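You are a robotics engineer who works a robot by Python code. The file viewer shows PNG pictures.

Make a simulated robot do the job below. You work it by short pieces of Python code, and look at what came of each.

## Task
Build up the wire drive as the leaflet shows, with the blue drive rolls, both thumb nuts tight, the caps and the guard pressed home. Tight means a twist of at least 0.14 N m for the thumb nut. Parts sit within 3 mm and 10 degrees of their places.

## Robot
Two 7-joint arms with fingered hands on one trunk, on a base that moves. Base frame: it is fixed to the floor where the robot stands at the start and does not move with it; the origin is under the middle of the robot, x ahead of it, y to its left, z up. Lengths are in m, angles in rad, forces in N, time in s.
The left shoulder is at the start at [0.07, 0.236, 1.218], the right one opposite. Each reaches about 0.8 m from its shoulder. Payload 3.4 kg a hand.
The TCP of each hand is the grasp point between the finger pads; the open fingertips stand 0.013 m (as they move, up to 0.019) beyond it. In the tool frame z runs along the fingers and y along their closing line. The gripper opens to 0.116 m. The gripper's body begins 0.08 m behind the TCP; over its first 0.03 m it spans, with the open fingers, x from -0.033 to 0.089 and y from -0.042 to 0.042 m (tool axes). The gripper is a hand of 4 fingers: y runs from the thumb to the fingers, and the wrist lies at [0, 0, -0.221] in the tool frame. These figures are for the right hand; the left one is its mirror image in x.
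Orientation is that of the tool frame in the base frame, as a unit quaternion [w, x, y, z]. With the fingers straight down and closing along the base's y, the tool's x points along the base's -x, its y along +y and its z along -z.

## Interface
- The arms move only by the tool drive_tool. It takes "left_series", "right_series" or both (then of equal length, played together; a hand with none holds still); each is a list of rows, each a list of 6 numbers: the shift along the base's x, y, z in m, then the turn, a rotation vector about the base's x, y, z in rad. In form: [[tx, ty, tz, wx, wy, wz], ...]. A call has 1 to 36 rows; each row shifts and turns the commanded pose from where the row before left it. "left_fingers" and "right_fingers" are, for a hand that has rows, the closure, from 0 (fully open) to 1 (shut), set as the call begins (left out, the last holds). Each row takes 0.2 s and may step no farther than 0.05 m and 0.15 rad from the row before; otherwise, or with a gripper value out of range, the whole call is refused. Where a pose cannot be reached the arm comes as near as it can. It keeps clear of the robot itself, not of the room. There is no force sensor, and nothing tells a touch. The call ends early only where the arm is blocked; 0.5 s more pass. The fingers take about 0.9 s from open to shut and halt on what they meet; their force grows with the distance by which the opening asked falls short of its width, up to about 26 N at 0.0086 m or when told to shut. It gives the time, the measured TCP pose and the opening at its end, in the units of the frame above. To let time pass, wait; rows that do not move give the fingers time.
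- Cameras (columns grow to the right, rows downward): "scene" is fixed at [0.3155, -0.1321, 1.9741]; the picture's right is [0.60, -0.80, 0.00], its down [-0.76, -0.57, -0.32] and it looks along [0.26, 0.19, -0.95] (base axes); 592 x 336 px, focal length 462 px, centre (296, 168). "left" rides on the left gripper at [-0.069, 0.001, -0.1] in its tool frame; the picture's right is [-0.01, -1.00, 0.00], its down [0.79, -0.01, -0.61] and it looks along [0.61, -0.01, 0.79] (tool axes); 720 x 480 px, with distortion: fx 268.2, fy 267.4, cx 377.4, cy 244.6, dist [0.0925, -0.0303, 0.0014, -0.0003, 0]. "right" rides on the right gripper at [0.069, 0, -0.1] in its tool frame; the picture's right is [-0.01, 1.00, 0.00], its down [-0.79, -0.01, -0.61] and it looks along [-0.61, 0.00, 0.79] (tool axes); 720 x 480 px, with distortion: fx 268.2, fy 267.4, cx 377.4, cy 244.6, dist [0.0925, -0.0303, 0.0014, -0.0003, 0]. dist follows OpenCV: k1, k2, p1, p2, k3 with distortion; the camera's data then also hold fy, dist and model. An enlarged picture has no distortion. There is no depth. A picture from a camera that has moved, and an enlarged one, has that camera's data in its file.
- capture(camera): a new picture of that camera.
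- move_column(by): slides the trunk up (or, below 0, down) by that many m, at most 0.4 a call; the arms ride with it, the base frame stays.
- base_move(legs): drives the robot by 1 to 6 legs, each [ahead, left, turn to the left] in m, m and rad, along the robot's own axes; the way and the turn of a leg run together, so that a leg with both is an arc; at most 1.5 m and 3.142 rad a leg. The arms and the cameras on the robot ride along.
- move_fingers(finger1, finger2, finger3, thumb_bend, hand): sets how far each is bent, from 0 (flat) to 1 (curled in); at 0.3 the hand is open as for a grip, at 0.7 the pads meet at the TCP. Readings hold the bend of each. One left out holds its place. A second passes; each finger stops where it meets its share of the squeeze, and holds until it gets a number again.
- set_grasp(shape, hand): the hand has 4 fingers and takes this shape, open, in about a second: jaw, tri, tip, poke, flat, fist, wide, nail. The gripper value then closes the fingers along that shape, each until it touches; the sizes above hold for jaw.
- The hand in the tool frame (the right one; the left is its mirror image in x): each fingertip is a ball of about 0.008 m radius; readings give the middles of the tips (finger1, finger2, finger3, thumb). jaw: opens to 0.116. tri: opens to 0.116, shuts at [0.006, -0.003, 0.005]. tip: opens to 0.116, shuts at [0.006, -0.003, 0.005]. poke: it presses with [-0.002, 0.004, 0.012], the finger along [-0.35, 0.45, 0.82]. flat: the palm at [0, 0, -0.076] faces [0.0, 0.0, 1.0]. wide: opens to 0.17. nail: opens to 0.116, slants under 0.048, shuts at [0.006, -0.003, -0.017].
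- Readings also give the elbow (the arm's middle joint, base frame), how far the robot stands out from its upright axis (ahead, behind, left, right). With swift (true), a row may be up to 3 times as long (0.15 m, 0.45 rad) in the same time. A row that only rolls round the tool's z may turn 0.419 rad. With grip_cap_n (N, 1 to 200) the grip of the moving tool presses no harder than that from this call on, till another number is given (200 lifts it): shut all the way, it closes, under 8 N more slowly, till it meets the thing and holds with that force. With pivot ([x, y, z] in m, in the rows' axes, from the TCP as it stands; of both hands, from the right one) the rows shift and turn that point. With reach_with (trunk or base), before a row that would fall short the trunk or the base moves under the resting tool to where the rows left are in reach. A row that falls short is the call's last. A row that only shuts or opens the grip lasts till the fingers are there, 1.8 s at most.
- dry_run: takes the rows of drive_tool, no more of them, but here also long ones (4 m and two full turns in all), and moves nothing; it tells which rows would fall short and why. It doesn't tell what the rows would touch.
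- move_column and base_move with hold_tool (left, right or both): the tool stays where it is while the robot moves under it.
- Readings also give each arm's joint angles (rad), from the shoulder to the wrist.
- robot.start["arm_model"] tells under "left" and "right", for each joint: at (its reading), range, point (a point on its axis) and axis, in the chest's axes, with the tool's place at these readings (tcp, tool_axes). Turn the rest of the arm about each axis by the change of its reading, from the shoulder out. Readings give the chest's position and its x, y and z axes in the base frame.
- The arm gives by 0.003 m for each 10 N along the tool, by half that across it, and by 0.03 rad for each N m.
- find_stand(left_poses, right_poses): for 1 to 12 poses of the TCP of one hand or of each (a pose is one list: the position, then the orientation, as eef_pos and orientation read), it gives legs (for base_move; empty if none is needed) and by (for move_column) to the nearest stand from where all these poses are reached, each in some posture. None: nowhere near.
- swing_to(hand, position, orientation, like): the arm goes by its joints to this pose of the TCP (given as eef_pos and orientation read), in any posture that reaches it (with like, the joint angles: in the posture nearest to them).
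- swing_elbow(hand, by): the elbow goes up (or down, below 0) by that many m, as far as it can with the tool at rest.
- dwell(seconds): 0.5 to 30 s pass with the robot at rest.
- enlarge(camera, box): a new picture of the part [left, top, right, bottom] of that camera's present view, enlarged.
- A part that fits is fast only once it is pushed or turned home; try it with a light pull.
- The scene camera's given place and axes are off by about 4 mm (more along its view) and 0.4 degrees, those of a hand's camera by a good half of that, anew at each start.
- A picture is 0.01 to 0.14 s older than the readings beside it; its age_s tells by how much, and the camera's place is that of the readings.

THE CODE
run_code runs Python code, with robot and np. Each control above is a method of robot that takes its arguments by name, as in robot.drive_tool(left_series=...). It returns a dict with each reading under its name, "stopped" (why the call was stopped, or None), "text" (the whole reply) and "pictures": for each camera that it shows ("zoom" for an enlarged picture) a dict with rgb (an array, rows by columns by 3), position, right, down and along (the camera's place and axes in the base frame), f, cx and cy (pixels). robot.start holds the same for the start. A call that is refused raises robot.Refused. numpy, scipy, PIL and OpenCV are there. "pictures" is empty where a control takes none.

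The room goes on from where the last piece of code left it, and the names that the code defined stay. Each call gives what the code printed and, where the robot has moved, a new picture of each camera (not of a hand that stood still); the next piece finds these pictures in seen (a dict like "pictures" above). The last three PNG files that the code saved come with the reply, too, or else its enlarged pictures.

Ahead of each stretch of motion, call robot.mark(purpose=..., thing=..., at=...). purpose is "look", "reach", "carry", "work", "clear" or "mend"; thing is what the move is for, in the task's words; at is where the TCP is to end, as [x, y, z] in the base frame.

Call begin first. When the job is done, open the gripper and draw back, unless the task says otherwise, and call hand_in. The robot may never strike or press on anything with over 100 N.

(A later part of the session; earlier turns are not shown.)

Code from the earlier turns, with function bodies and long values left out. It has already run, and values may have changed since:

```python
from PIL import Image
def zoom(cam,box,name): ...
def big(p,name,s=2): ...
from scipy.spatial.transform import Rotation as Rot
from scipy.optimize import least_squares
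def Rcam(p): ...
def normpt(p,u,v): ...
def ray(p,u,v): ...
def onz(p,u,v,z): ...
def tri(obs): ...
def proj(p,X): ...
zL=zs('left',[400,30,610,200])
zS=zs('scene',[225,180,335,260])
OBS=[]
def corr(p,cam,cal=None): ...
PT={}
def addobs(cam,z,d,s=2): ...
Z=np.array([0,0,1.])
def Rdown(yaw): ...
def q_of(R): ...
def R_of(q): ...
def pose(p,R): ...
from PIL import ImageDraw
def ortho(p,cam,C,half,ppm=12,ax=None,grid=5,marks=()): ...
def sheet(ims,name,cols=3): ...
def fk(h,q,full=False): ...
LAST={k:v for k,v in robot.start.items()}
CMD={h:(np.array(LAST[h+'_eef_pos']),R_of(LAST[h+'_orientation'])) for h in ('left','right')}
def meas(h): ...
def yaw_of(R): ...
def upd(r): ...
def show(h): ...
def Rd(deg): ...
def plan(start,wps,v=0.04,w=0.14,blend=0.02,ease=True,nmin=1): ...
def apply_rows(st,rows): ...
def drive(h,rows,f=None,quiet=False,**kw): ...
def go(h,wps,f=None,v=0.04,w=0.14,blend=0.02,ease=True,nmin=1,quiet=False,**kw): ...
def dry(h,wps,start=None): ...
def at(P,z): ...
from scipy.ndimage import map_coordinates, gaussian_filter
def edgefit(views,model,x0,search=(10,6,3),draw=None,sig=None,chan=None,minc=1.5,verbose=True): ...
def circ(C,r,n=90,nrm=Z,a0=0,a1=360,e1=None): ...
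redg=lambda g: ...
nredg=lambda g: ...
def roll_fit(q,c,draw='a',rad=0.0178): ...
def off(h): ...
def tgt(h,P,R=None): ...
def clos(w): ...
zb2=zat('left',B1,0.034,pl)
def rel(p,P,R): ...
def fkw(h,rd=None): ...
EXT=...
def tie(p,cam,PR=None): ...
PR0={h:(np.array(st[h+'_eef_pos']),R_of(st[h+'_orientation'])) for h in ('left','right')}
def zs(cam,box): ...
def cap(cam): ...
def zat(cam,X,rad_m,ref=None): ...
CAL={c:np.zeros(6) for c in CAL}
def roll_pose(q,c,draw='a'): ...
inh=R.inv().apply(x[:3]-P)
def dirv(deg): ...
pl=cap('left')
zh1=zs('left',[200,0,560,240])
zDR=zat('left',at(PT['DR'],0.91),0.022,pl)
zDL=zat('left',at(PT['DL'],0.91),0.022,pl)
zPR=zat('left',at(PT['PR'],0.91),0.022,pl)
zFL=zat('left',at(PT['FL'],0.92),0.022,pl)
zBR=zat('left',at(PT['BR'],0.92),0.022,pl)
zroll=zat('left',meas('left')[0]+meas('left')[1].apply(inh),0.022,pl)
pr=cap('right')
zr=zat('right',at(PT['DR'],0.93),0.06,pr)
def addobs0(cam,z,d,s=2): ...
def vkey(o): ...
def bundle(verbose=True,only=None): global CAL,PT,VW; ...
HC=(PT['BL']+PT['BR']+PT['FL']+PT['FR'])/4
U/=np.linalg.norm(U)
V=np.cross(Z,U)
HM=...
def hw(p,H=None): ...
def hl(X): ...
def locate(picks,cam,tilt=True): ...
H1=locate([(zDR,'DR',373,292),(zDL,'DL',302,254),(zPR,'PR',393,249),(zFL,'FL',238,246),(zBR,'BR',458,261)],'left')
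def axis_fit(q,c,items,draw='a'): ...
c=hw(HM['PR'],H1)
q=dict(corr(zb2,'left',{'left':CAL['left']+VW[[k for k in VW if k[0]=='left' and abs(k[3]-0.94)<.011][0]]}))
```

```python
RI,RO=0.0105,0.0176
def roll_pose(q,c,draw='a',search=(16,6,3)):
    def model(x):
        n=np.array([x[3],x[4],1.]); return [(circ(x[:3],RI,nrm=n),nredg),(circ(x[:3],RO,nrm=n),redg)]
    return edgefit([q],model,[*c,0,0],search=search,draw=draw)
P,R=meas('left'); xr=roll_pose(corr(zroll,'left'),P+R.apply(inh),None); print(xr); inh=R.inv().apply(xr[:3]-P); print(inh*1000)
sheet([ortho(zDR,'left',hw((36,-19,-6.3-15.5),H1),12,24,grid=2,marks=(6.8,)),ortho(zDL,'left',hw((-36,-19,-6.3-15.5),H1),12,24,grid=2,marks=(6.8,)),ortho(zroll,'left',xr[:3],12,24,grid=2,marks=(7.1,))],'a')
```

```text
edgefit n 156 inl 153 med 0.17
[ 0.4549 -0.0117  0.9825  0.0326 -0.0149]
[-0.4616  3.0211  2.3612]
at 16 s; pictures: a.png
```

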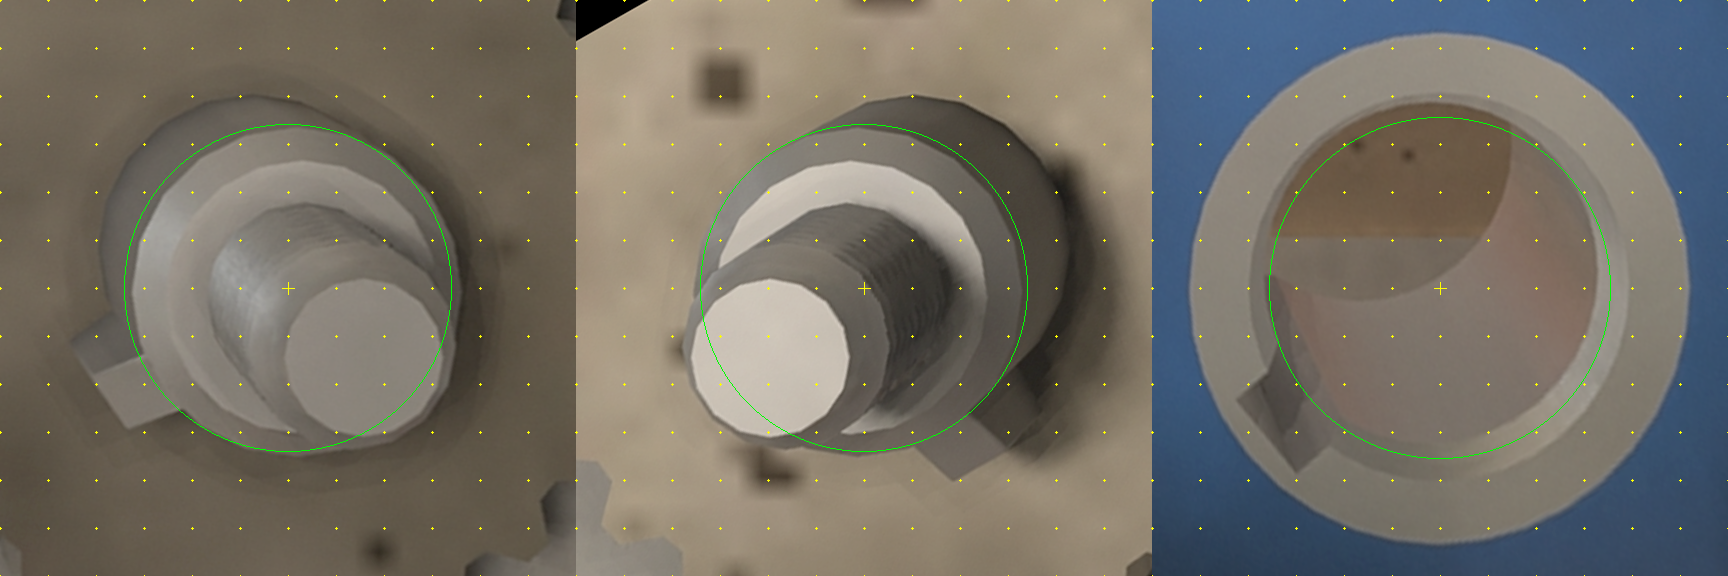

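```python
def align_rot(n,frac=1.0):
    n=np.array(n,float); n/=np.linalg.norm(n); a=np.cross(n,Z); s=np.linalg.norm(a)
    return Rot.from_rotvec(a/(s+1e-12)*np.arcsin(s)*frac)
def Rz(d): return Rot.from_euler('z',d,degrees=True)
P,R=meas('left')
Rn=Rz(-7.6)*align_rot([xr[3],xr[4],1],0.7)*R
top=hw(HM['DR'],H1)
t=tgt('left',top+[0,0,0.002]-Rn.apply(inh),Rn)
go('left',[(t[0]+[0,0,0.024],t[1]),(t[0]+[0,0,0.012],t[1])],v=0.02,blend=0.01,quiet=True) if False else None
rows=plan(CMD['left'],[(t[0]+[0,0,0.028],t[1]),t],v=0.014,blend=0.008)
drive('left',rows)
pl=cap('left'); P,R=meas('left')
zroll=zat('left',P+R.apply(inh),0.022,pl); xr=roll_pose(corr(zroll,'left'),P+R.apply(inh)); print(xr,(xr[:3]-top)*1000,R.inv().apply(xr[:3]-P)*1000)
sheet([ortho(zroll,'left',xr[:3],12,24,grid=2,marks=(3,7.1,))],'b')
```

```text
t 18.1 left P [0.4849 0.0008 0.9315] yaw 44.6 err mm [-1.3044  0.6805  2.2717] rot deg [ 0.18 -0.13  0.17] w 0.0149 stopped None
   q [1.422, 0.244, -1.576, 1.435, -1.726, 1.492, 0.403] elbow [0.3393, 0.2726, 1.176]
   tips [[-0.0192, 0.016, 0.0028], [0.0189, 0.0174, 0.0032], [0.0189, -0.0098, 0.0041], [-0.0189, -0.012, 0.0037]] bend [0.65, 0.65, 0.69, 0.66]
edgefit n 154 inl 148 med 0.16
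[ 0.4832  0.0033  0.9292  0.0037 -0.0113] [-1.6295  1.5615  4.4974] [-0.5434  3.0151  2.2391]
at 18 s; pictures: scene, left, a.png, b.png
```

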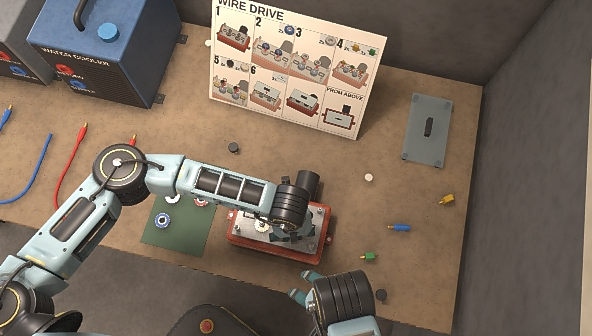

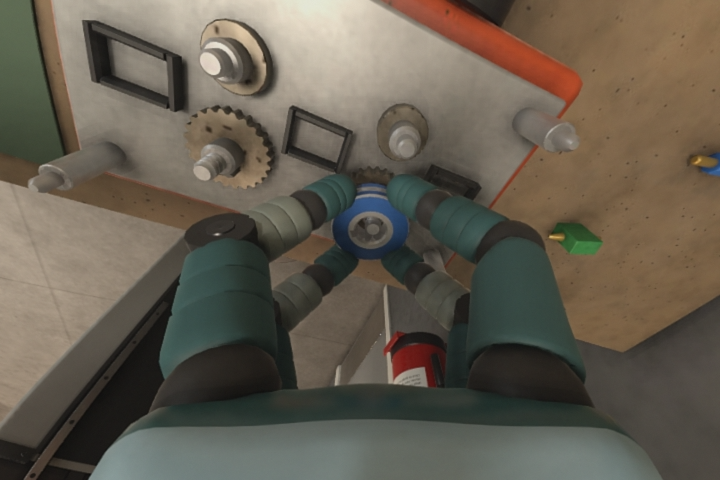

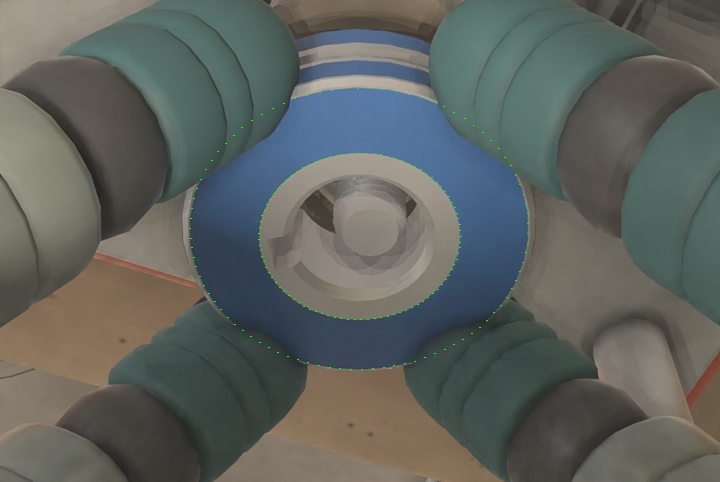

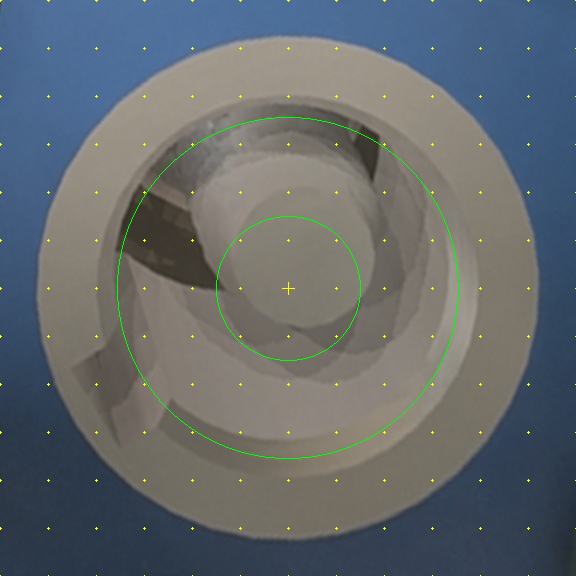

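```python
TOPR={'BL':1.55,'BR':1.55,'FL':1.55,'FR':1.55,'DL':2.98,'DR':2.98,'PL':2.98,'PR':2.98}
def find_top(z,cam,c,r,span=0.003):
    """find a small horizontal disc near c by a brute-force edge score, then refine; returns pixel of its centre"""
    q=corr(z,cam); im=gaussian_filter(z['rgb'].astype(float).mean(2),1.0); gy,gx=np.gradient(im)
    uv=proj(q,circ(c,r,48)); c0=proj(q,c)[0]; t=np.roll(uv,-1,0)-np.roll(uv,1,0); n=np.stack([-t[:,1],t[:,0]],1); n/=np.linalg.norm(n,axis=1)[:,None]
    m=int(span/np.linalg.norm(c-q['position'])*q['f']); g=np.arange(-m,m+1); dx,dy=np.meshgrid(g,g); d=np.stack([dx.ravel(),dy.ravel()],1)
    pts=uv[None]+d[:,None]-0.5; co=[pts[...,1],pts[...,0]]
    e=np.abs(map_coordinates(gx,co,order=1)*n[:,0]+map_coordinates(gy,co,order=1)*n[:,1])
    sc=np.log(0.15+np.minimum(e,2.5)).mean(1); b=d[np.argmax(sc)]
    c1=onz(q,*(c0+b),c[2])
    x=edgefit([q],lambda x:[(circ([x[0],x[1],c[2]],x[2],48),0)],[c1[0],c1[1],r],search=(3,2),minc=0.3,verbose=False,sig=[1,1,0.0001])
    return proj(q,[x[0],x[1],c[2]])[0],proj(q,circ([x[0],x[1],c[2]],x[2],48))
def locate_auto(cam,names,ref=None,H=None,name='c'):
    ref=ref or cap(cam); picks=[]; ims=[]
    for n in names:
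        c=hw(HM[n],H); z=zat(cam,c,0.012,ref); uv,ring=find_top(z,cam,c,TOPR[n]/1000); picks.append((z,n,*uv))
        I=Image.fromarray(np.clip(255*(z['rgb']/255.)**0.75,0,255).astype(np.uint8)); D=ImageDraw.Draw(I)
        for u,v in ring: D.ellipse([u-.6,v-.6,u+.6,v+.6],fill=(0,255,0))
        ims.append(I.crop((int(uv[0])-130,int(uv[1])-130,int(uv[0])+130,int(uv[1])+130)))
    sheet(ims,name,6)
    return locate(picks,cam),picks
H2,pk=locate_auto('left',['PL','DL','PR','FL','BR','DR'],pl,H1)
print('roll top minus stud top (u,v,z mm)',(xr[:3]-hw(HM['DR'],H2))@np.array([U,V,Z]).T*1000)
```

```text
locate: dC [-1.54  1.    1.25] dang 0.62 tilt [-0.0075 -0.0187] res [ 0.13  0.7   0.85  0.27 -0.49 -0.25 -0.51 -0.34  0.28 -0.21 -0.23 -0.19]
roll top minus stud top (u,v,z mm) [-0.8978  0.1732  2.6909]
at 18 s; pictures: c.png
```

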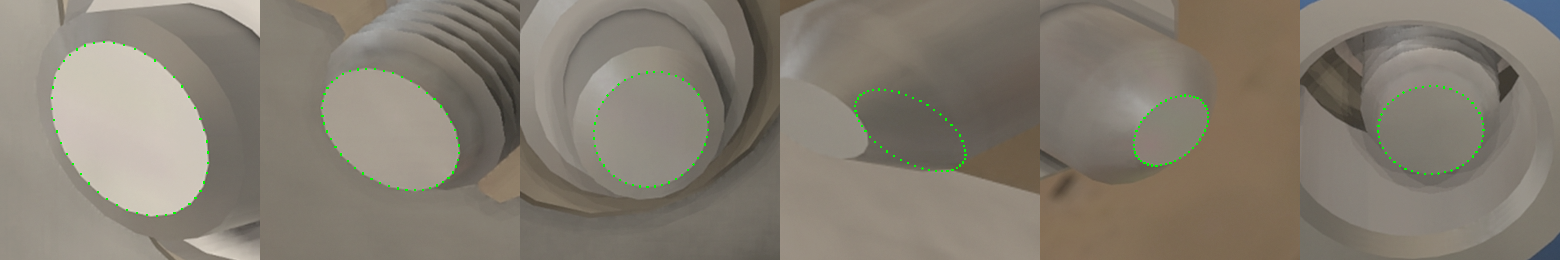

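```python
H2=locate([p for p in pk if p[1]!='FL'],'left')
H2,pk=locate_auto('left',['PL','DL','PR','FL','BR','DR'],pl,H2)
UVZ=np.array([U,V,Z]).T
print('roll top minus stud top (u,v,z mm)',(xr[:3]-hw(HM['DR'],H2))@UVZ*1000)
```

```text
locate: dC [-0.85  0.89  2.08] dang 0.06 tilt [ 0.0004 -0.    ] res [ 0.07 -0.1   0.03  0.16 -0.06 -0.17  0.02  0.06 -0.08  0.04]
locate: dC [-0.85  0.92  2.06] dang 0.04 tilt [-0.0005 -0.0003] res [ 0.09 -0.14  0.03  0.09 -0.07 -0.18  0.    0.07  0.01  0.1  -0.1   0.03]
roll top minus stud top (u,v,z mm) [-1.0417 -0.0708  1.8829]
at 18 s; pictures: c.png
```

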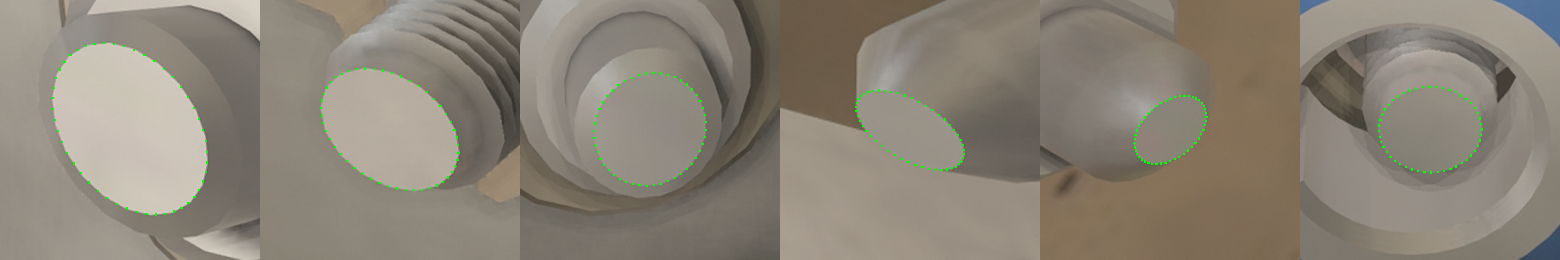

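```python
r=robot.capture(camera='left'); print(r.keys()); rel(r['pictures']['left'],*meas('left')); rel(seen['left'],*meas('left'))
P,R=fkw('left'); print('read-FK',(meas('left')[0]-P)*1000,'FK-cmd',(P-CMD['left'][0])*1000)
r=robot.dry_run(left_series=[[0,0,0,0,0,0]]); print(r['text']); print(meas('left')[0]+meas('left')[1].apply(LAST['left_fingertips']))
print({k:v for k,v in r.items() if k not in('text','pictures')})
```

```text
dict_keys(['stopped', 'text', 'taken', 'pictures'])
[-68.3433  -0.175  -98.3557] [-0.009  -1.      0.0031  0.794  -0.009  -0.6079  0.6079 -0.003   0.794 ]
[-68.3433  -0.175  -98.3557] [-0.009  -1.      0.0031  0.794  -0.009  -0.6079  0.6079 -0.003   0.794 ]
read-FK [ 2.9166 -0.417   0.5459] FK-cmd [-4.2209  1.0975  1.7258]
every row is in reach
left fingertips at the last pose, as now bent (base frame): [[0.488, 0.026, 0.927], [0.46, 0.0, 0.927], [0.479, -0.02, 0.926], [0.508, 0.006, 0.927]]
[[ 0.4874  0.0256  0.9285]
 [ 0.4593 -0.0001  0.9277]
 [ 0.4784 -0.0195  0.9274]
 [ 0.5069  0.0055  0.9283]]
{'stopped': None, 'every row is in reach': '', 'left fingertips at the last pose, as now bent (base frame)': [[0.488, 0.026, 0.927], [0.46, 0.0, 0.927], [0.479, -0.02, 0.926], [0.508, 0.006, 0.927]]}
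at 18 s; pictures: scene
```

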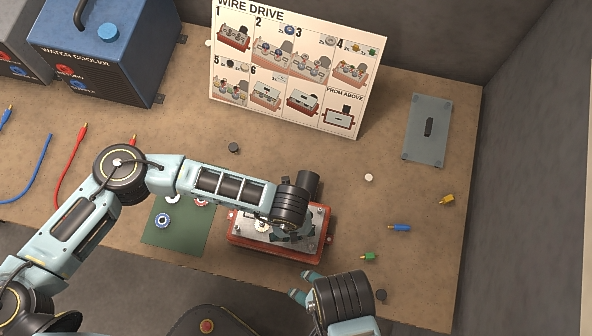

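```python
BOFF={'left':np.array([-0.0008,0.0008,0.0016]),'right':np.array([-0.001,0,0.0005])}
def est(h): return CMD[h][0]+BOFF[h],CMD[h][1]
def tgt(h,P,R=None): return (np.array(P)-BOFF[h],CMD[h][1] if R is None else R)
def tie(p,cam,PR=None):
    if cam=='scene': return p
    P,R=PR or est(cam); t,M=EXT[cam]
    if PR is None:
        Rm=meas(cam)[1]; Rc=Rot.from_matrix(Rcam(p)@M.T)
        R=Rot.from_rotvec(((Rm*R.inv()).as_rotvec()+(Rc*R.inv()).as_rotvec())/3)*R
    p['position']=P+R.apply(t); A=R.as_matrix()@M; p['right'],p['down'],p['along']=A.T; p['tcp']=(P,R); return p
def step(h,d,n=1,rot=(0,0,0),f=None,quiet=False,**kw):
    return drive(h,[[*(np.array(d,float)/n).tolist(),*(np.array(rot,float)/n).tolist()]]*n,f,quiet,**kw)
def uvz(u,v,z): return (u*U+v*V+z*Z)/1000
robot.mark(purpose='carry',thing='blue drive roll onto its shaft',at=[0.4845,0.001,0.914])
drive('left',[[*uvz(1.04,0.07,-1.0),0,0,0],[0,0,-0.002,0,0,0],[0,0,-0.0025,0,0,0],[0,0,-0.0025,0,0,0]])
def check_roll(shaft,names,H,draw='a'):
    pl=cap('left'); P,R=est('left')
    z=zat('left',P+R.apply(inh),0.022,pl); xr=roll_pose(corr(z,'left'),P+R.apply(inh),draw)
    Hn,pk=locate_auto('left',names,pl,H)
    d=(xr[:3]-hw(HM[shaft],Hn))@UVZ*1000
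    print('roll top minus stud top (u,v,z mm)',d,'tilt',xr[3:],'in hand',z['tcp'][1].inv().apply(xr[:3]-P)*1000)
    return xr,Hn,d,z
xr,H3,d,zroll=check_roll('DR',['PL','DL','PR','FL','BR','DR'],H1)
```

```text
t 19.5 left P [ 0.4854 -0.0004  0.9224] yaw 44.6 err mm [-1.2721  0.4119  1.1717] rot deg [ 0.18 -0.13  0.17] w 0.0149 stopped None
   q [1.41, 0.236, -1.587, 1.417, -1.737, 1.477, 0.398] elbow [0.3373, 0.2735, 1.1718]
   tips [[-0.0192, 0.016, 0.0028], [0.0189, 0.0174, 0.0032], [0.0189, -0.0098, 0.0041], [-0.0189, -0.012, 0.0037]] bend [0.65, 0.65, 0.69, 0.66]
edgefit n 154 inl 150 med 0.17
locate: dC [ 0.79 -0.5  -0.71] dang -0.39 tilt [-0.0039  0.0184] res [-1.32  1.35 -1.3   2.12  1.81 -0.34  0.25 -1.87 -0.66 -0.13  1.92 -0.79]
roll top minus stud top (u,v,z mm) [-1.7483 -0.1751 -4.0178] tilt [ 0.0047 -0.0101] in hand [-0.5589  3.0409  2.2353]
at 20 s; pictures: scene, left, a.png, c.png
```

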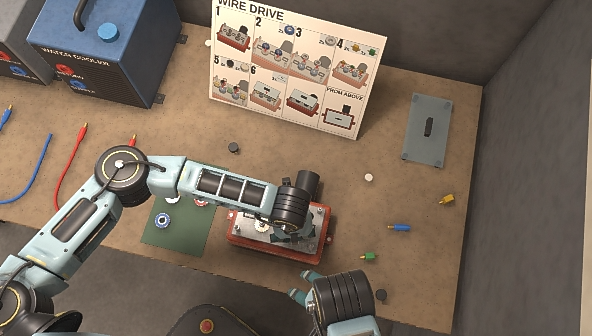

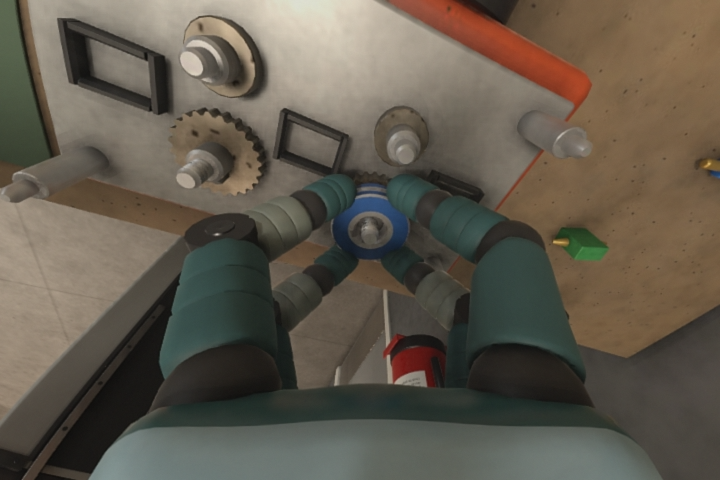

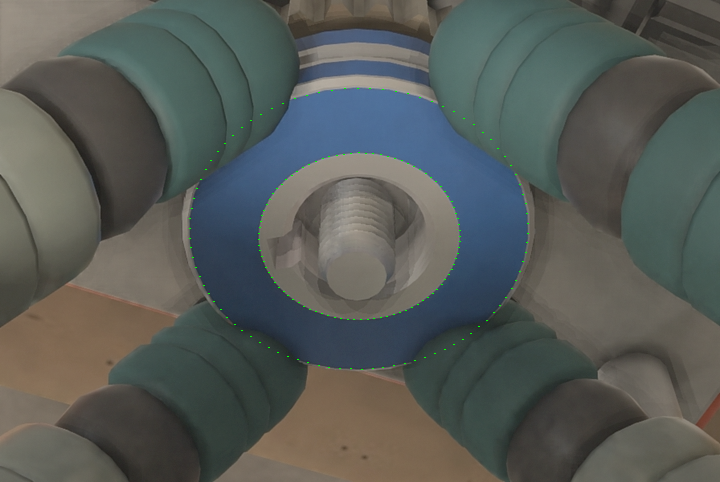

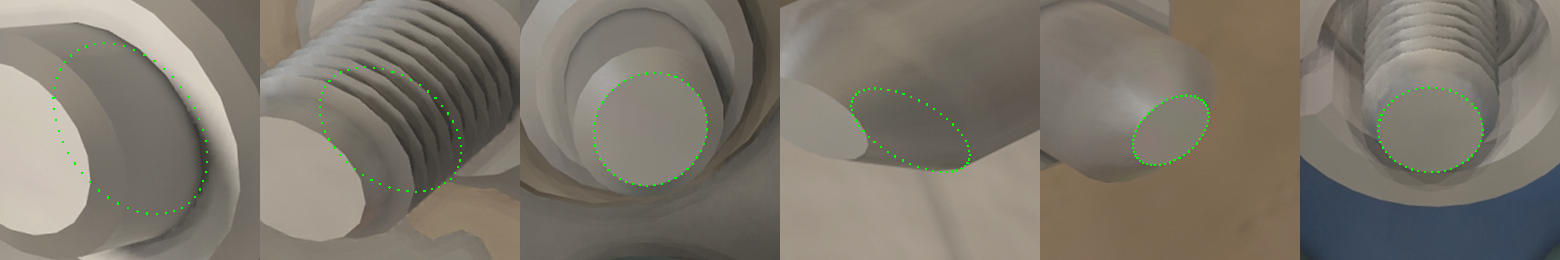

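```python
def locate(picks,cam,verbose=True):
    def res(x):
        r=[]
        for p,n,u,v in picks:
            X=hw(HM[n] if isinstance(n,str) else n,(x[:3],x[3])); X=x[:3]+Rot.from_rotvec([x[4],x[5],0]).apply(X-x[:3])
            q=corr(p,cam); r+=list((proj(q,X)[0]-[u,v])/q['f']*np.linalg.norm(X-q['position'])/0.0001)
        return np.r_[r,x[4:6]/0.002,(x[:3]-HC)/0.004,(x[3]-np.arctan2(U[1],U[0]))/0.004]
    s=least_squares(res,np.r_[HC,np.arctan2(U[1],U[0]),0,0],x_scale=0.001)
    e=np.linalg.norm(s.fun[:2*len(picks)].reshape(-1,2),axis=1)*0.1
    if e.max()>0.4 and len(picks)>3:
        best=None
        for i in range(len(picks)):
            Hh=locate(picks[:i]+picks[i+1:],cam,False)
            if best is None or locate.cost<best[0]: best=(locate.cost,i)
        if verbose: print('dropped',picks[best[1]][1])
        Hh=locate(picks[:best[1]]+picks[best[1]+1:],cam,verbose); locate.cost+=16; return Hh
    locate.cost=2*s.cost
    if verbose: print('locate: dC',((s.x[:3]-HC)*1000).round(2),'dang',np.degrees(s.x[3]-np.arctan2(U[1],U[0])).round(2),'tilt',s.x[4:].round(4),'res',e.round(2))
    return s.x[:3],s.x[3]
def locate_auto(cam,names,ref=None,H=None,name='c',span=0.0045):
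    ref=ref or cap(cam); picks=[]; ims=[]
    for n in names:
        c=hw(HM[n],H); p0=proj(corr(ref,cam),c)[0]
        if not(-5<p0[0]<725 and -5<p0[1]<485): continue
        z=zat(cam,c,0.016,ref); uv,ring=find_top(z,cam,c,TOPR[n]/1000,span); picks.append((z,n,*uv))
        I=Image.fromarray(np.clip(255*(z['rgb']/255.)**0.75,0,255).astype(np.uint8)); D=ImageDraw.Draw(I)
        for u,v in ring: D.ellipse([u-.6,v-.6,u+.6,v+.6],fill=(0,255,0))
        ims.append(I.crop((int(uv[0])-100,int(uv[1])-100,int(uv[0])+100,int(uv[1])+100)))
    if name: sheet(ims,name,7)
    return locate(picks,cam),picks
HC=HC+np.array([-0.0007,0.0016,0.0013])
xr,H3,d,zroll=check_roll('DR',['PL','DL','PR','FL','BR','DR'],None,None)
```

```text
edgefit n 155 inl 149 med 0.18
locate: dC [ 0.21 -0.16  0.53] dang -0.02 tilt [-0.0008 -0.0007] res [0.17 0.1  0.2  0.08 0.1  0.1 ]
roll top minus stud top (u,v,z mm) [ 0.3971  0.0342 -6.5427] tilt [ 0.004  -0.0099] in hand [-0.5742  3.0433  2.216 ]
at 20 s; pictures: c.png
```

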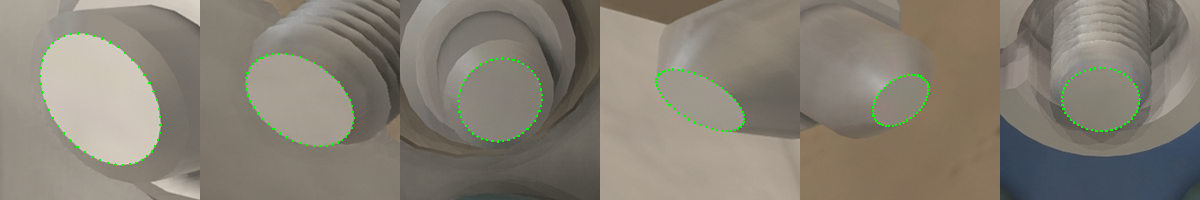

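```python
step('left',uvz(-0.25,0,-7.5),3)
xr,H3,d,zroll=check_roll('DR',['PL','DL','PR','FL','BR','DR'],None)
```

```text
t 20.8 left P [ 0.4862 -0.0008  0.9158] yaw 44.6 err mm [-0.3752 -0.2185  2.0717] rot deg [ 0.18 -0.13  0.17] w 0.0149 stopped None
   q [1.4, 0.239, -1.592, 1.419, -1.744, 1.464, 0.396] elbow [0.3384, 0.2715, 1.1693]
   tips [[-0.0192, 0.016, 0.0028], [0.0189, 0.0174, 0.0032], [0.0189, -0.0098, 0.0041], [-0.0189, -0.012, 0.0037]] bend [0.65, 0.65, 0.69, 0.66]
edgefit n 149 inl 140 med 0.15
locate: dC [ 0.39 -0.67 -0.88] dang 0.0 tilt [-0.     -0.0001] res [0.11 0.17 0.19 0.07 0.07]
roll top minus stud top (u,v,z mm) [ -0.3193   0.0217 -12.5357] tilt [-0.0009 -0.0008] in hand [-0.5231  2.9836  2.1172]
at 21 s; pictures: scene, left, a.png, c.png
```

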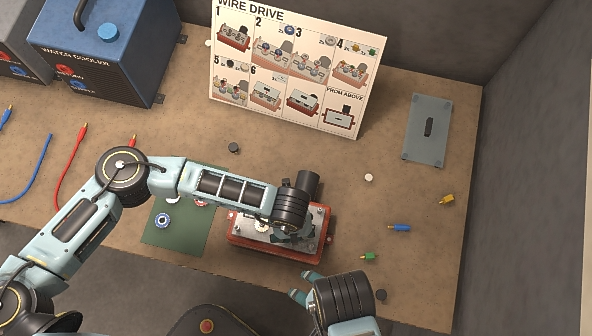

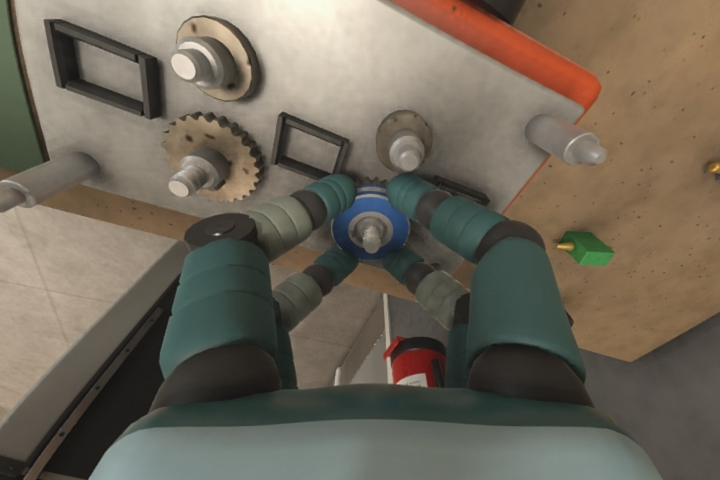

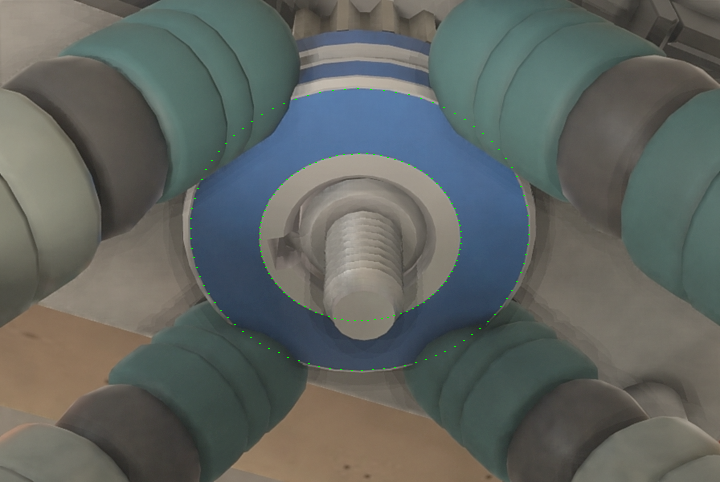

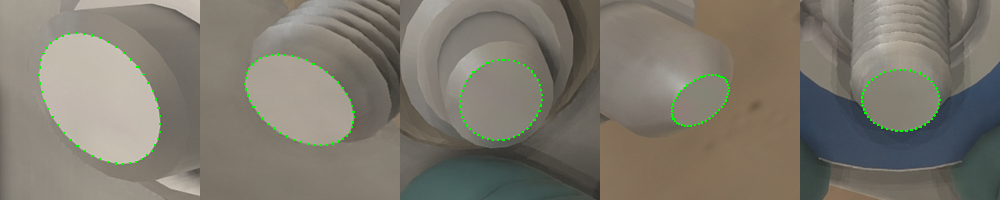

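```python
B2=PT['B2']+np.array([0.0004,0.0,-0.001])
robot.mark(purpose='clear',thing='blue drive roll',at=[0.486,0.0,0.97])
P0,R0=CMD['left']
drive('left',[[0]*6,[0,0,0.001,0,0,0]],f=clos(0.032),quiet=True)
robot.mark(purpose='reach',thing='second blue drive roll',at=[float(v) for v in at(B2,0.835)])
t=tgt('left',at(B2,0.858),Rd(60))
go('left',[(at(P0,0.985),R0),(at(t[0],0.965)+[0.03,-0.05,0.01],Rd(58)),(at(t[0],0.91),t[1]),t],f=clos(0.034),blend=0.025)
pl=cap('left'); P,R=est('left')
z=zat('left',B2,0.03,pl); xr=roll_pose(corr(z,'left'),B2,search=(30,14,6,3)); print(xr,(xr[:3]-B2)*1000)
big(zat('scene',hw(HM['DR']),0.05),'b',1.5)
```

```text
t 26.4 left P [0.3243 0.2877 0.858 ] yaw 59.8 err mm [-0.1433  0.9574  1.6   ] rot deg [ 0.14  0.21 -0.16] w 0.0349 stopped None
   q [1.147, 1.405, -1.656, 2.281, -1.965, 1.248, 0.417] elbow [0.1363, 0.5004, 1.1885]
   tips [[-0.0187, 0.0246, 0.005], [0.019, 0.0248, 0.0054], [0.0189, -0.0251, 0.0041], [-0.019, -0.0247, 0.0045]] bend [0.58, 0.58, 0.58, 0.58]
edgefit n 180 inl 180 med 0.14
[ 0.3234  0.2884  0.8332 -0.0045 -0.0048] [-0.2022  0.8473  1.1279]
at 26 s; pictures: scene, left, a.png, b.png
```

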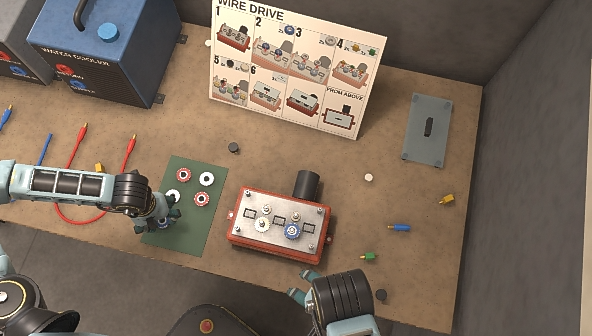

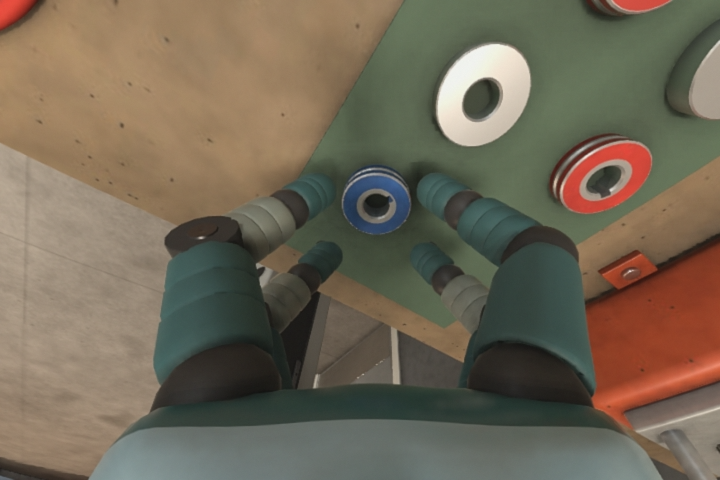

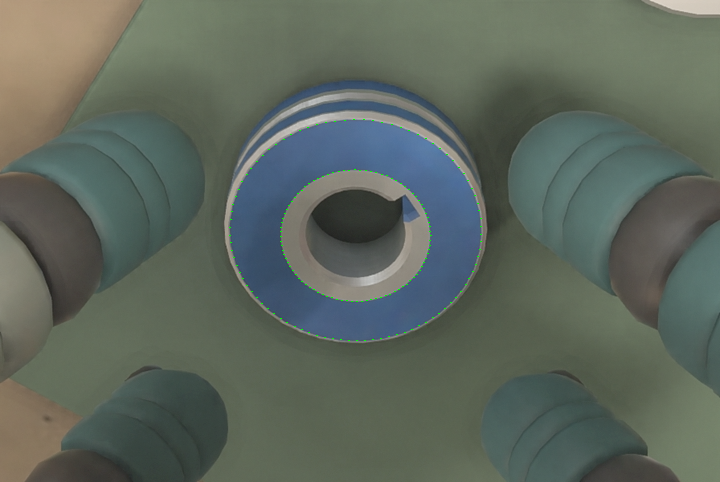

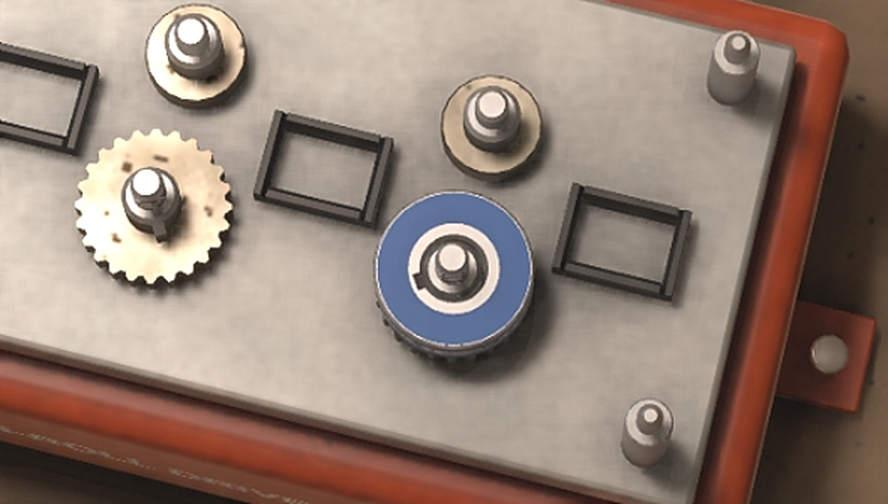

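```python
B2=xr[:3].copy()
R=CMD['left'][1]
t=tgt('left',B2-R.apply([-0.0005,0.0003,0.0027]))
go('left',[t],v=0.008,quiet=True)
drive('left',[[0]*6],f=1.0,grip_cap_n=15)
pl=cap('left'); P,R=est('left')
z=zat('left',B2,0.026,pl); xr=roll_pose(corr(z,'left'),B2,search=(40,20,8,3)); inh=z['tcp'][1].inv().apply(xr[:3]-P); print(xr,inh*1000)
sheet([ortho(z,'left',xr[:3],12,24,grid=2,marks=(7.1,))],'b')
```

```text
t 28.9 left P [0.3233 0.2879 0.8369] yaw 59.7 err mm [-0.9509  0.8931  2.644 ] rot deg [ 0.08  0.31 -0.25] w 0.021 stopped None
   q [1.105, 1.374, -1.679, 2.234, -2.009, 1.199, 0.421] elbow [0.1386, 0.4976, 1.1828]
   tips [[-0.0192, 0.0172, 0.0048], [0.019, 0.0217, 0.005], [0.0184, -0.0189, 0.0048], [-0.0184, -0.0183, 0.0053]] bend [0.64, 0.6, 0.63, 0.63]
edgefit n 180 inl 176 med 0.14
[ 0.3239  0.2878  0.8324 -0.0064 -0.0035] [-0.2131 -0.4384  3.4887]
at 29 s; pictures: scene, left, a.png, b.png
```

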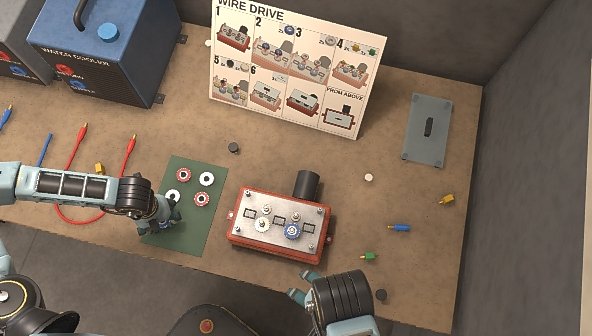

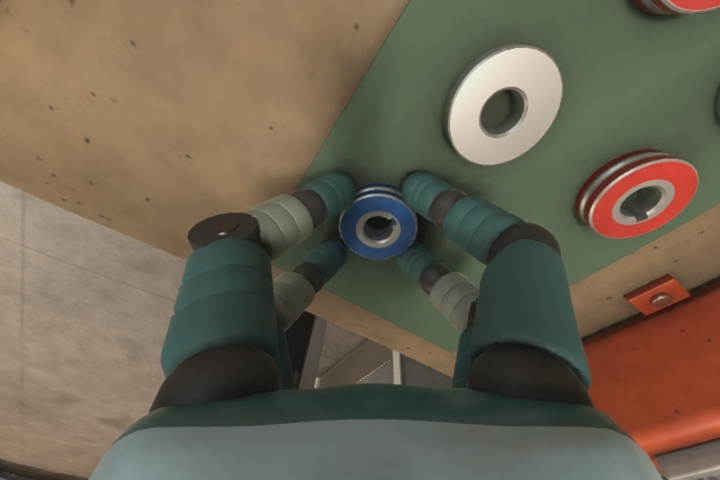

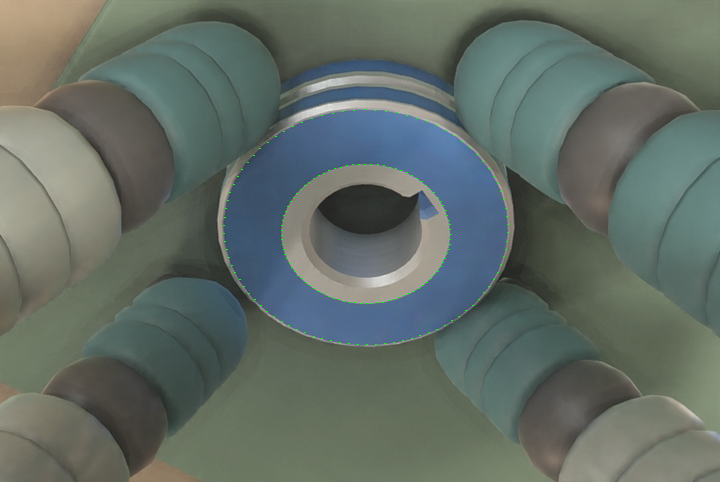

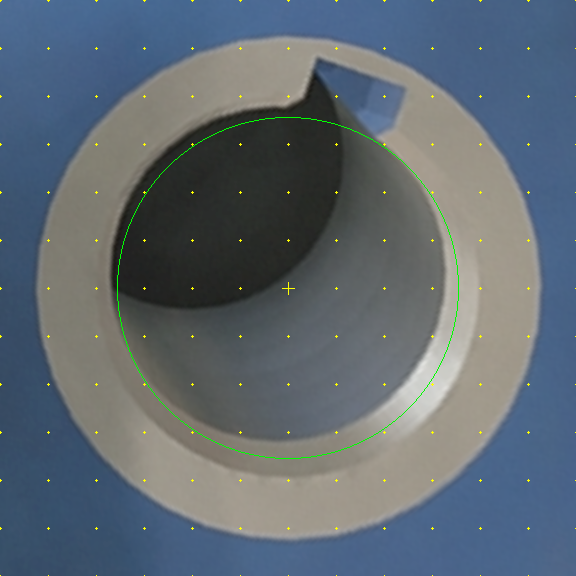

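```python
robot.mark(purpose='carry',thing='second blue drive roll',at=[0.456,0.069,0.915])
drive('left',[[0,0,0.0015,0,0,0],[0]*6],f=1.0,grip_cap_n=15)
pl=cap('left'); P,R=est('left')
z=zat('left',B2,0.026,pl); xr=roll_pose(corr(z,'left'),B2,search=(40,20,8,3)); inh=z['tcp'][1].inv().apply(xr[:3]-P); print(xr,inh*1000)
sheet([ortho(z,'left',xr[:3],12,24,grid=2,marks=(7.1,))],'b')
```

```text
t 29.7 left P [0.3245 0.2869 0.836 ] yaw 59.7 err mm [ 0.2491 -0.1069  0.244 ] rot deg [ 0.08  0.31 -0.25] w 0.0161 stopped None
   q [1.103, 1.37, -1.679, 2.234, -2.012, 1.199, 0.428] elbow [0.1448, 0.4991, 1.1783]
   tips [[-0.0201, 0.0118, 0.0036], [0.0194, 0.0143, 0.004], [0.0186, -0.0148, 0.0046], [-0.0208, -0.0128, 0.0036]] bend [0.68, 0.66, 0.65, 0.65]
edgefit n 156 inl 152 med 0.16
[ 0.3238  0.2871  0.8347 -0.0049 -0.0131] [ 0.4877 -0.6713  2.6656]
at 30 s; pictures: scene, left, a.png, b.png
```

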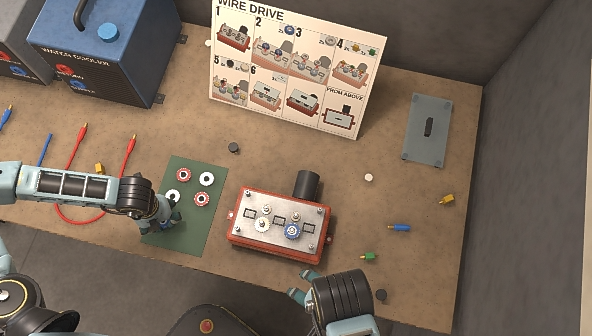

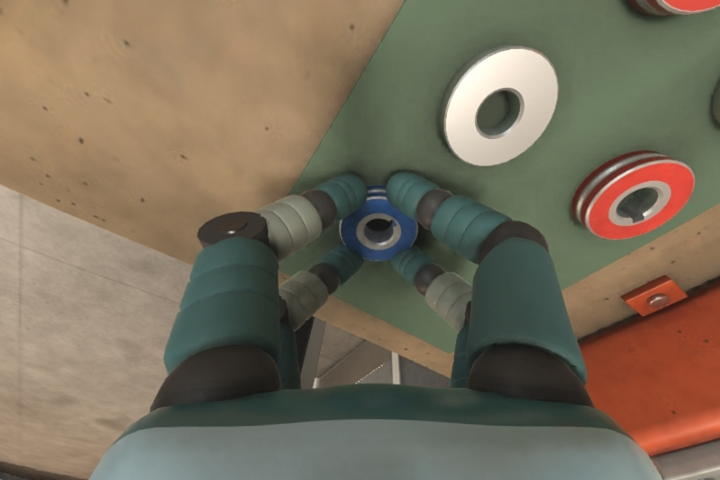

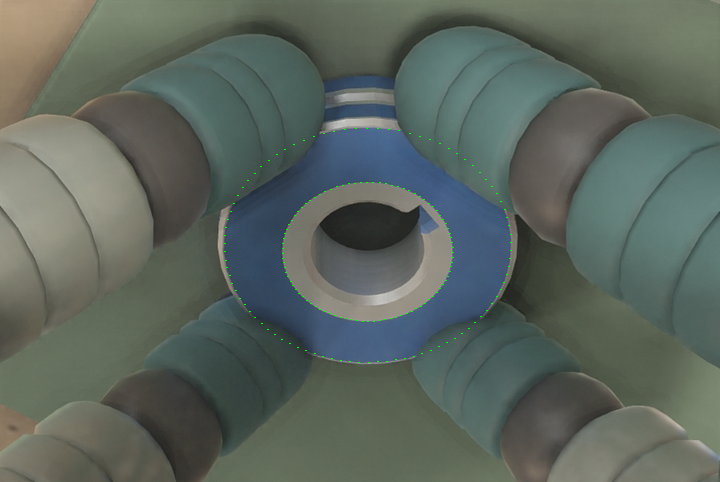

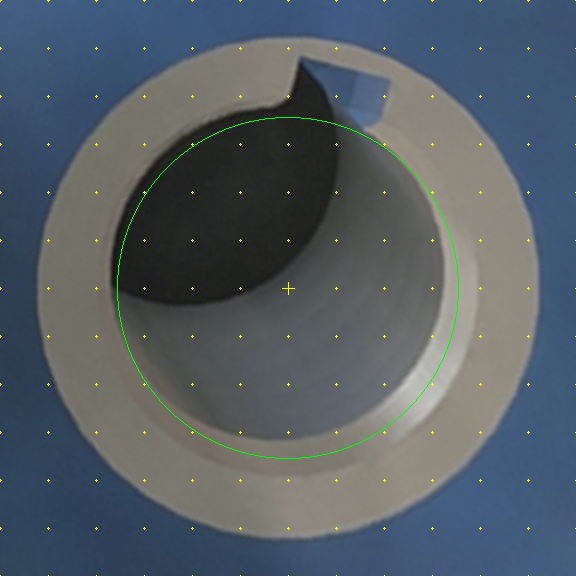

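```python
P0,R0=CMD['left']
Rn=Rz(-132.5)*align_rot([xr[3],xr[4],1],0.5)*R0
top=hw(HM['DL'])
t=tgt('left',top+[0,0,0.002]-Rn.apply(inh),Rn)
rows=plan(CMD['left'],[(P0+[0,0,0.03],R0),(at(P0,0.985)+[0.03,-0.05,0],Rz(-50)*R0),(at(t[0],0.985),Rn),(t[0]+[0,0,0.022],Rn)],blend=0.02)
rows+=plan(apply_rows(CMD['left'],rows),[t],v=0.008,ease=False)
print(len(rows)); drive('left',rows)
xr,H3,d,zroll=check_roll('DL',['PL','DL','PR','DR','FR','BR','BL'],None)
sheet([ortho(zroll,'left',xr[:3],12,24,grid=2,marks=(7.1,))],'b')
```

```text
23
t 35.2 left P [0.4567 0.0681 0.9317] yaw -72.3 err mm [-0.7931 -0.2399  2.0808] rot deg [-0.06  0.03  0.23] w 0.0161 stopped None
   q [1.436, 0.496, -1.597, 1.7, -1.7, 1.503, -1.621] elbow [0.3212, 0.3424, 1.179]
   tips [[-0.0191, 0.0112, 0.003], [0.0195, 0.0142, 0.0037], [0.0186, -0.0148, 0.0046], [-0.0205, -0.0106, 0.0022]] bend [0.68, 0.67, 0.65, 0.65]
edgefit n 146 inl 141 med 0.12
dropped PL
dropped BL
locate: dC [ 0.74 -0.46 -0.61] dang 0.01 tilt [0.0005 0.0008] res [0.04 0.05 0.06]
roll top minus stud top (u,v,z mm) [-0.8267 -0.8564  2.6904] tilt [-0.0048  0.0176] in hand [ 0.5721 -1.0333  2.5888]
at 35 s; pictures: scene, left, a.png, c.png, b.png
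```

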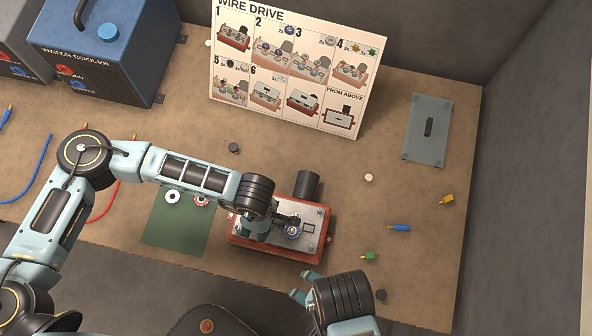

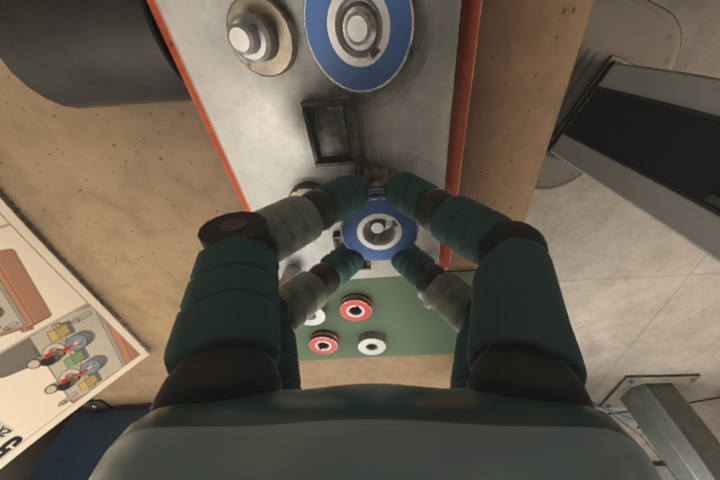

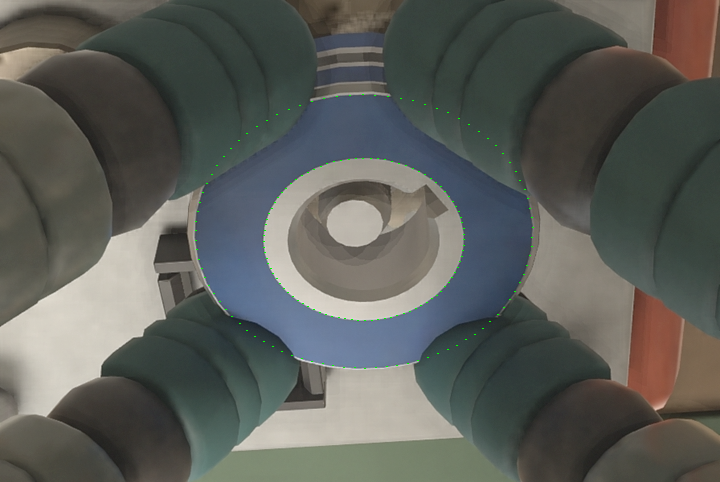

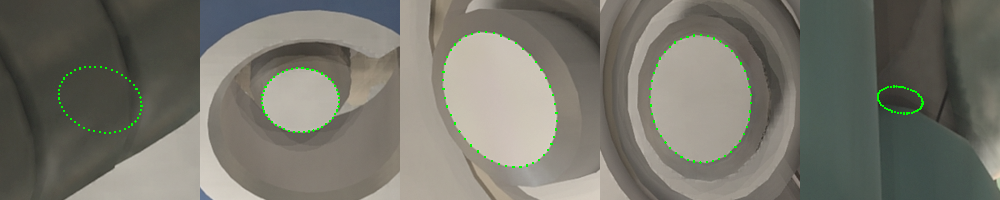

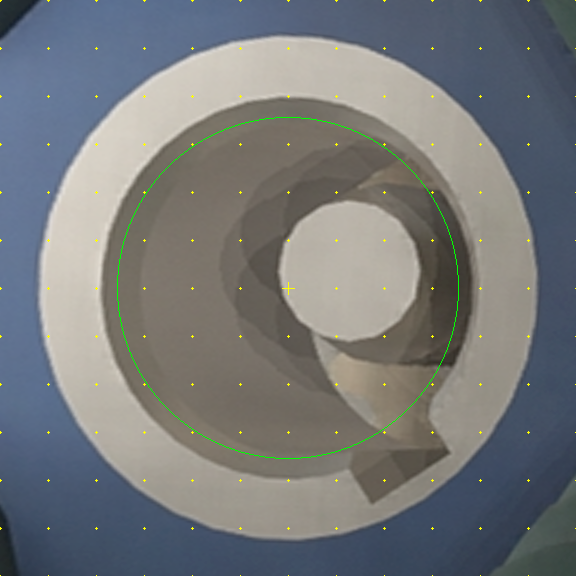

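```python
P,R=est('left'); inh=zroll['tcp'][1].inv().apply(xr[:3]-P)
dR=align_rot([xr[3],xr[4],1],0.7)
fix=R.apply(inh)-(dR*R).apply(inh)
drive('left',[[*(uvz(0.83,0.86,-1.2)+fix),*dR.as_rotvec()],[0,0,-0.002,0,0,0],[0,0,-0.003,0,0,0],[0,0,-0.003,0,0,0]])
xr,H3,d,zroll=check_roll('DL',['DL','PR','DR'],None)
if d[2]<-5.3 and np.hypot(d[0],d[1])<1:
    step('left',uvz(-d[0]*0.5,-d[1]*0.5,-13.6-d[2]),3)
    xr,H3,d,zroll=check_roll('DL',['DL','PR','DR'],None)
```

```text
t 36.6 left P [0.4579 0.0681 0.9232] yaw -72.3 err mm [-0.7164  0.2235  2.788 ] rot deg [-0.03 -0.14  0.16] w 0.0162 stopped None
   q [1.426, 0.483, -1.609, 1.684, -1.716, 1.496, -1.623] elbow [0.3226, 0.3398, 1.1766]
   tips [[-0.0191, 0.0112, 0.003], [0.0195, 0.0142, 0.0037], [0.0186, -0.0148, 0.0046], [-0.0205, -0.0106, 0.0022]] bend [0.69, 0.67, 0.65, 0.65]
edgefit n 148 inl 141 med 0.13
locate: dC [ 0.6  -0.87 -1.65] dang -0.03 tilt [0.0007 0.0011] res [0.06 0.07 0.07]
roll top minus stud top (u,v,z mm) [-0.3031  0.19   -5.4419] tilt [-0.0029  0.0083] in hand [ 0.562  -1.1129  2.5572]
t 37.5 left P [0.4588 0.0682 0.9164] yaw -72.3 err mm [0.2124 0.5    4.1461] rot deg [-0.03 -0.14  0.16] w 0.0162 stopped None
   q [1.415, 0.478, -1.618, 1.677, -1.726, 1.485, -1.623] elbow [0.3233, 0.3389, 1.1747]
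   tips [[-0.0191, 0.0112, 0.003], [0.0195, 0.0142, 0.0037], [0.0186, -0.0148, 0.0046], [-0.0205, -0.0106, 0.0022]] bend [0.69, 0.67, 0.65, 0.66]
edgefit n 141 inl 133 med 0.15
locate: dC [ 0.67 -0.95 -2.57] dang -0.04 tilt [0.0007 0.0011] res [0.06 0.07 0.07]
roll top minus stud top (u,v,z mm) [ -0.2341   0.1049 -12.5171] tilt [0.0001 0.0011] in hand [ 0.5535 -1.0664  2.3922]
at 38 s; pictures: scene, left, a.png, c.png
```

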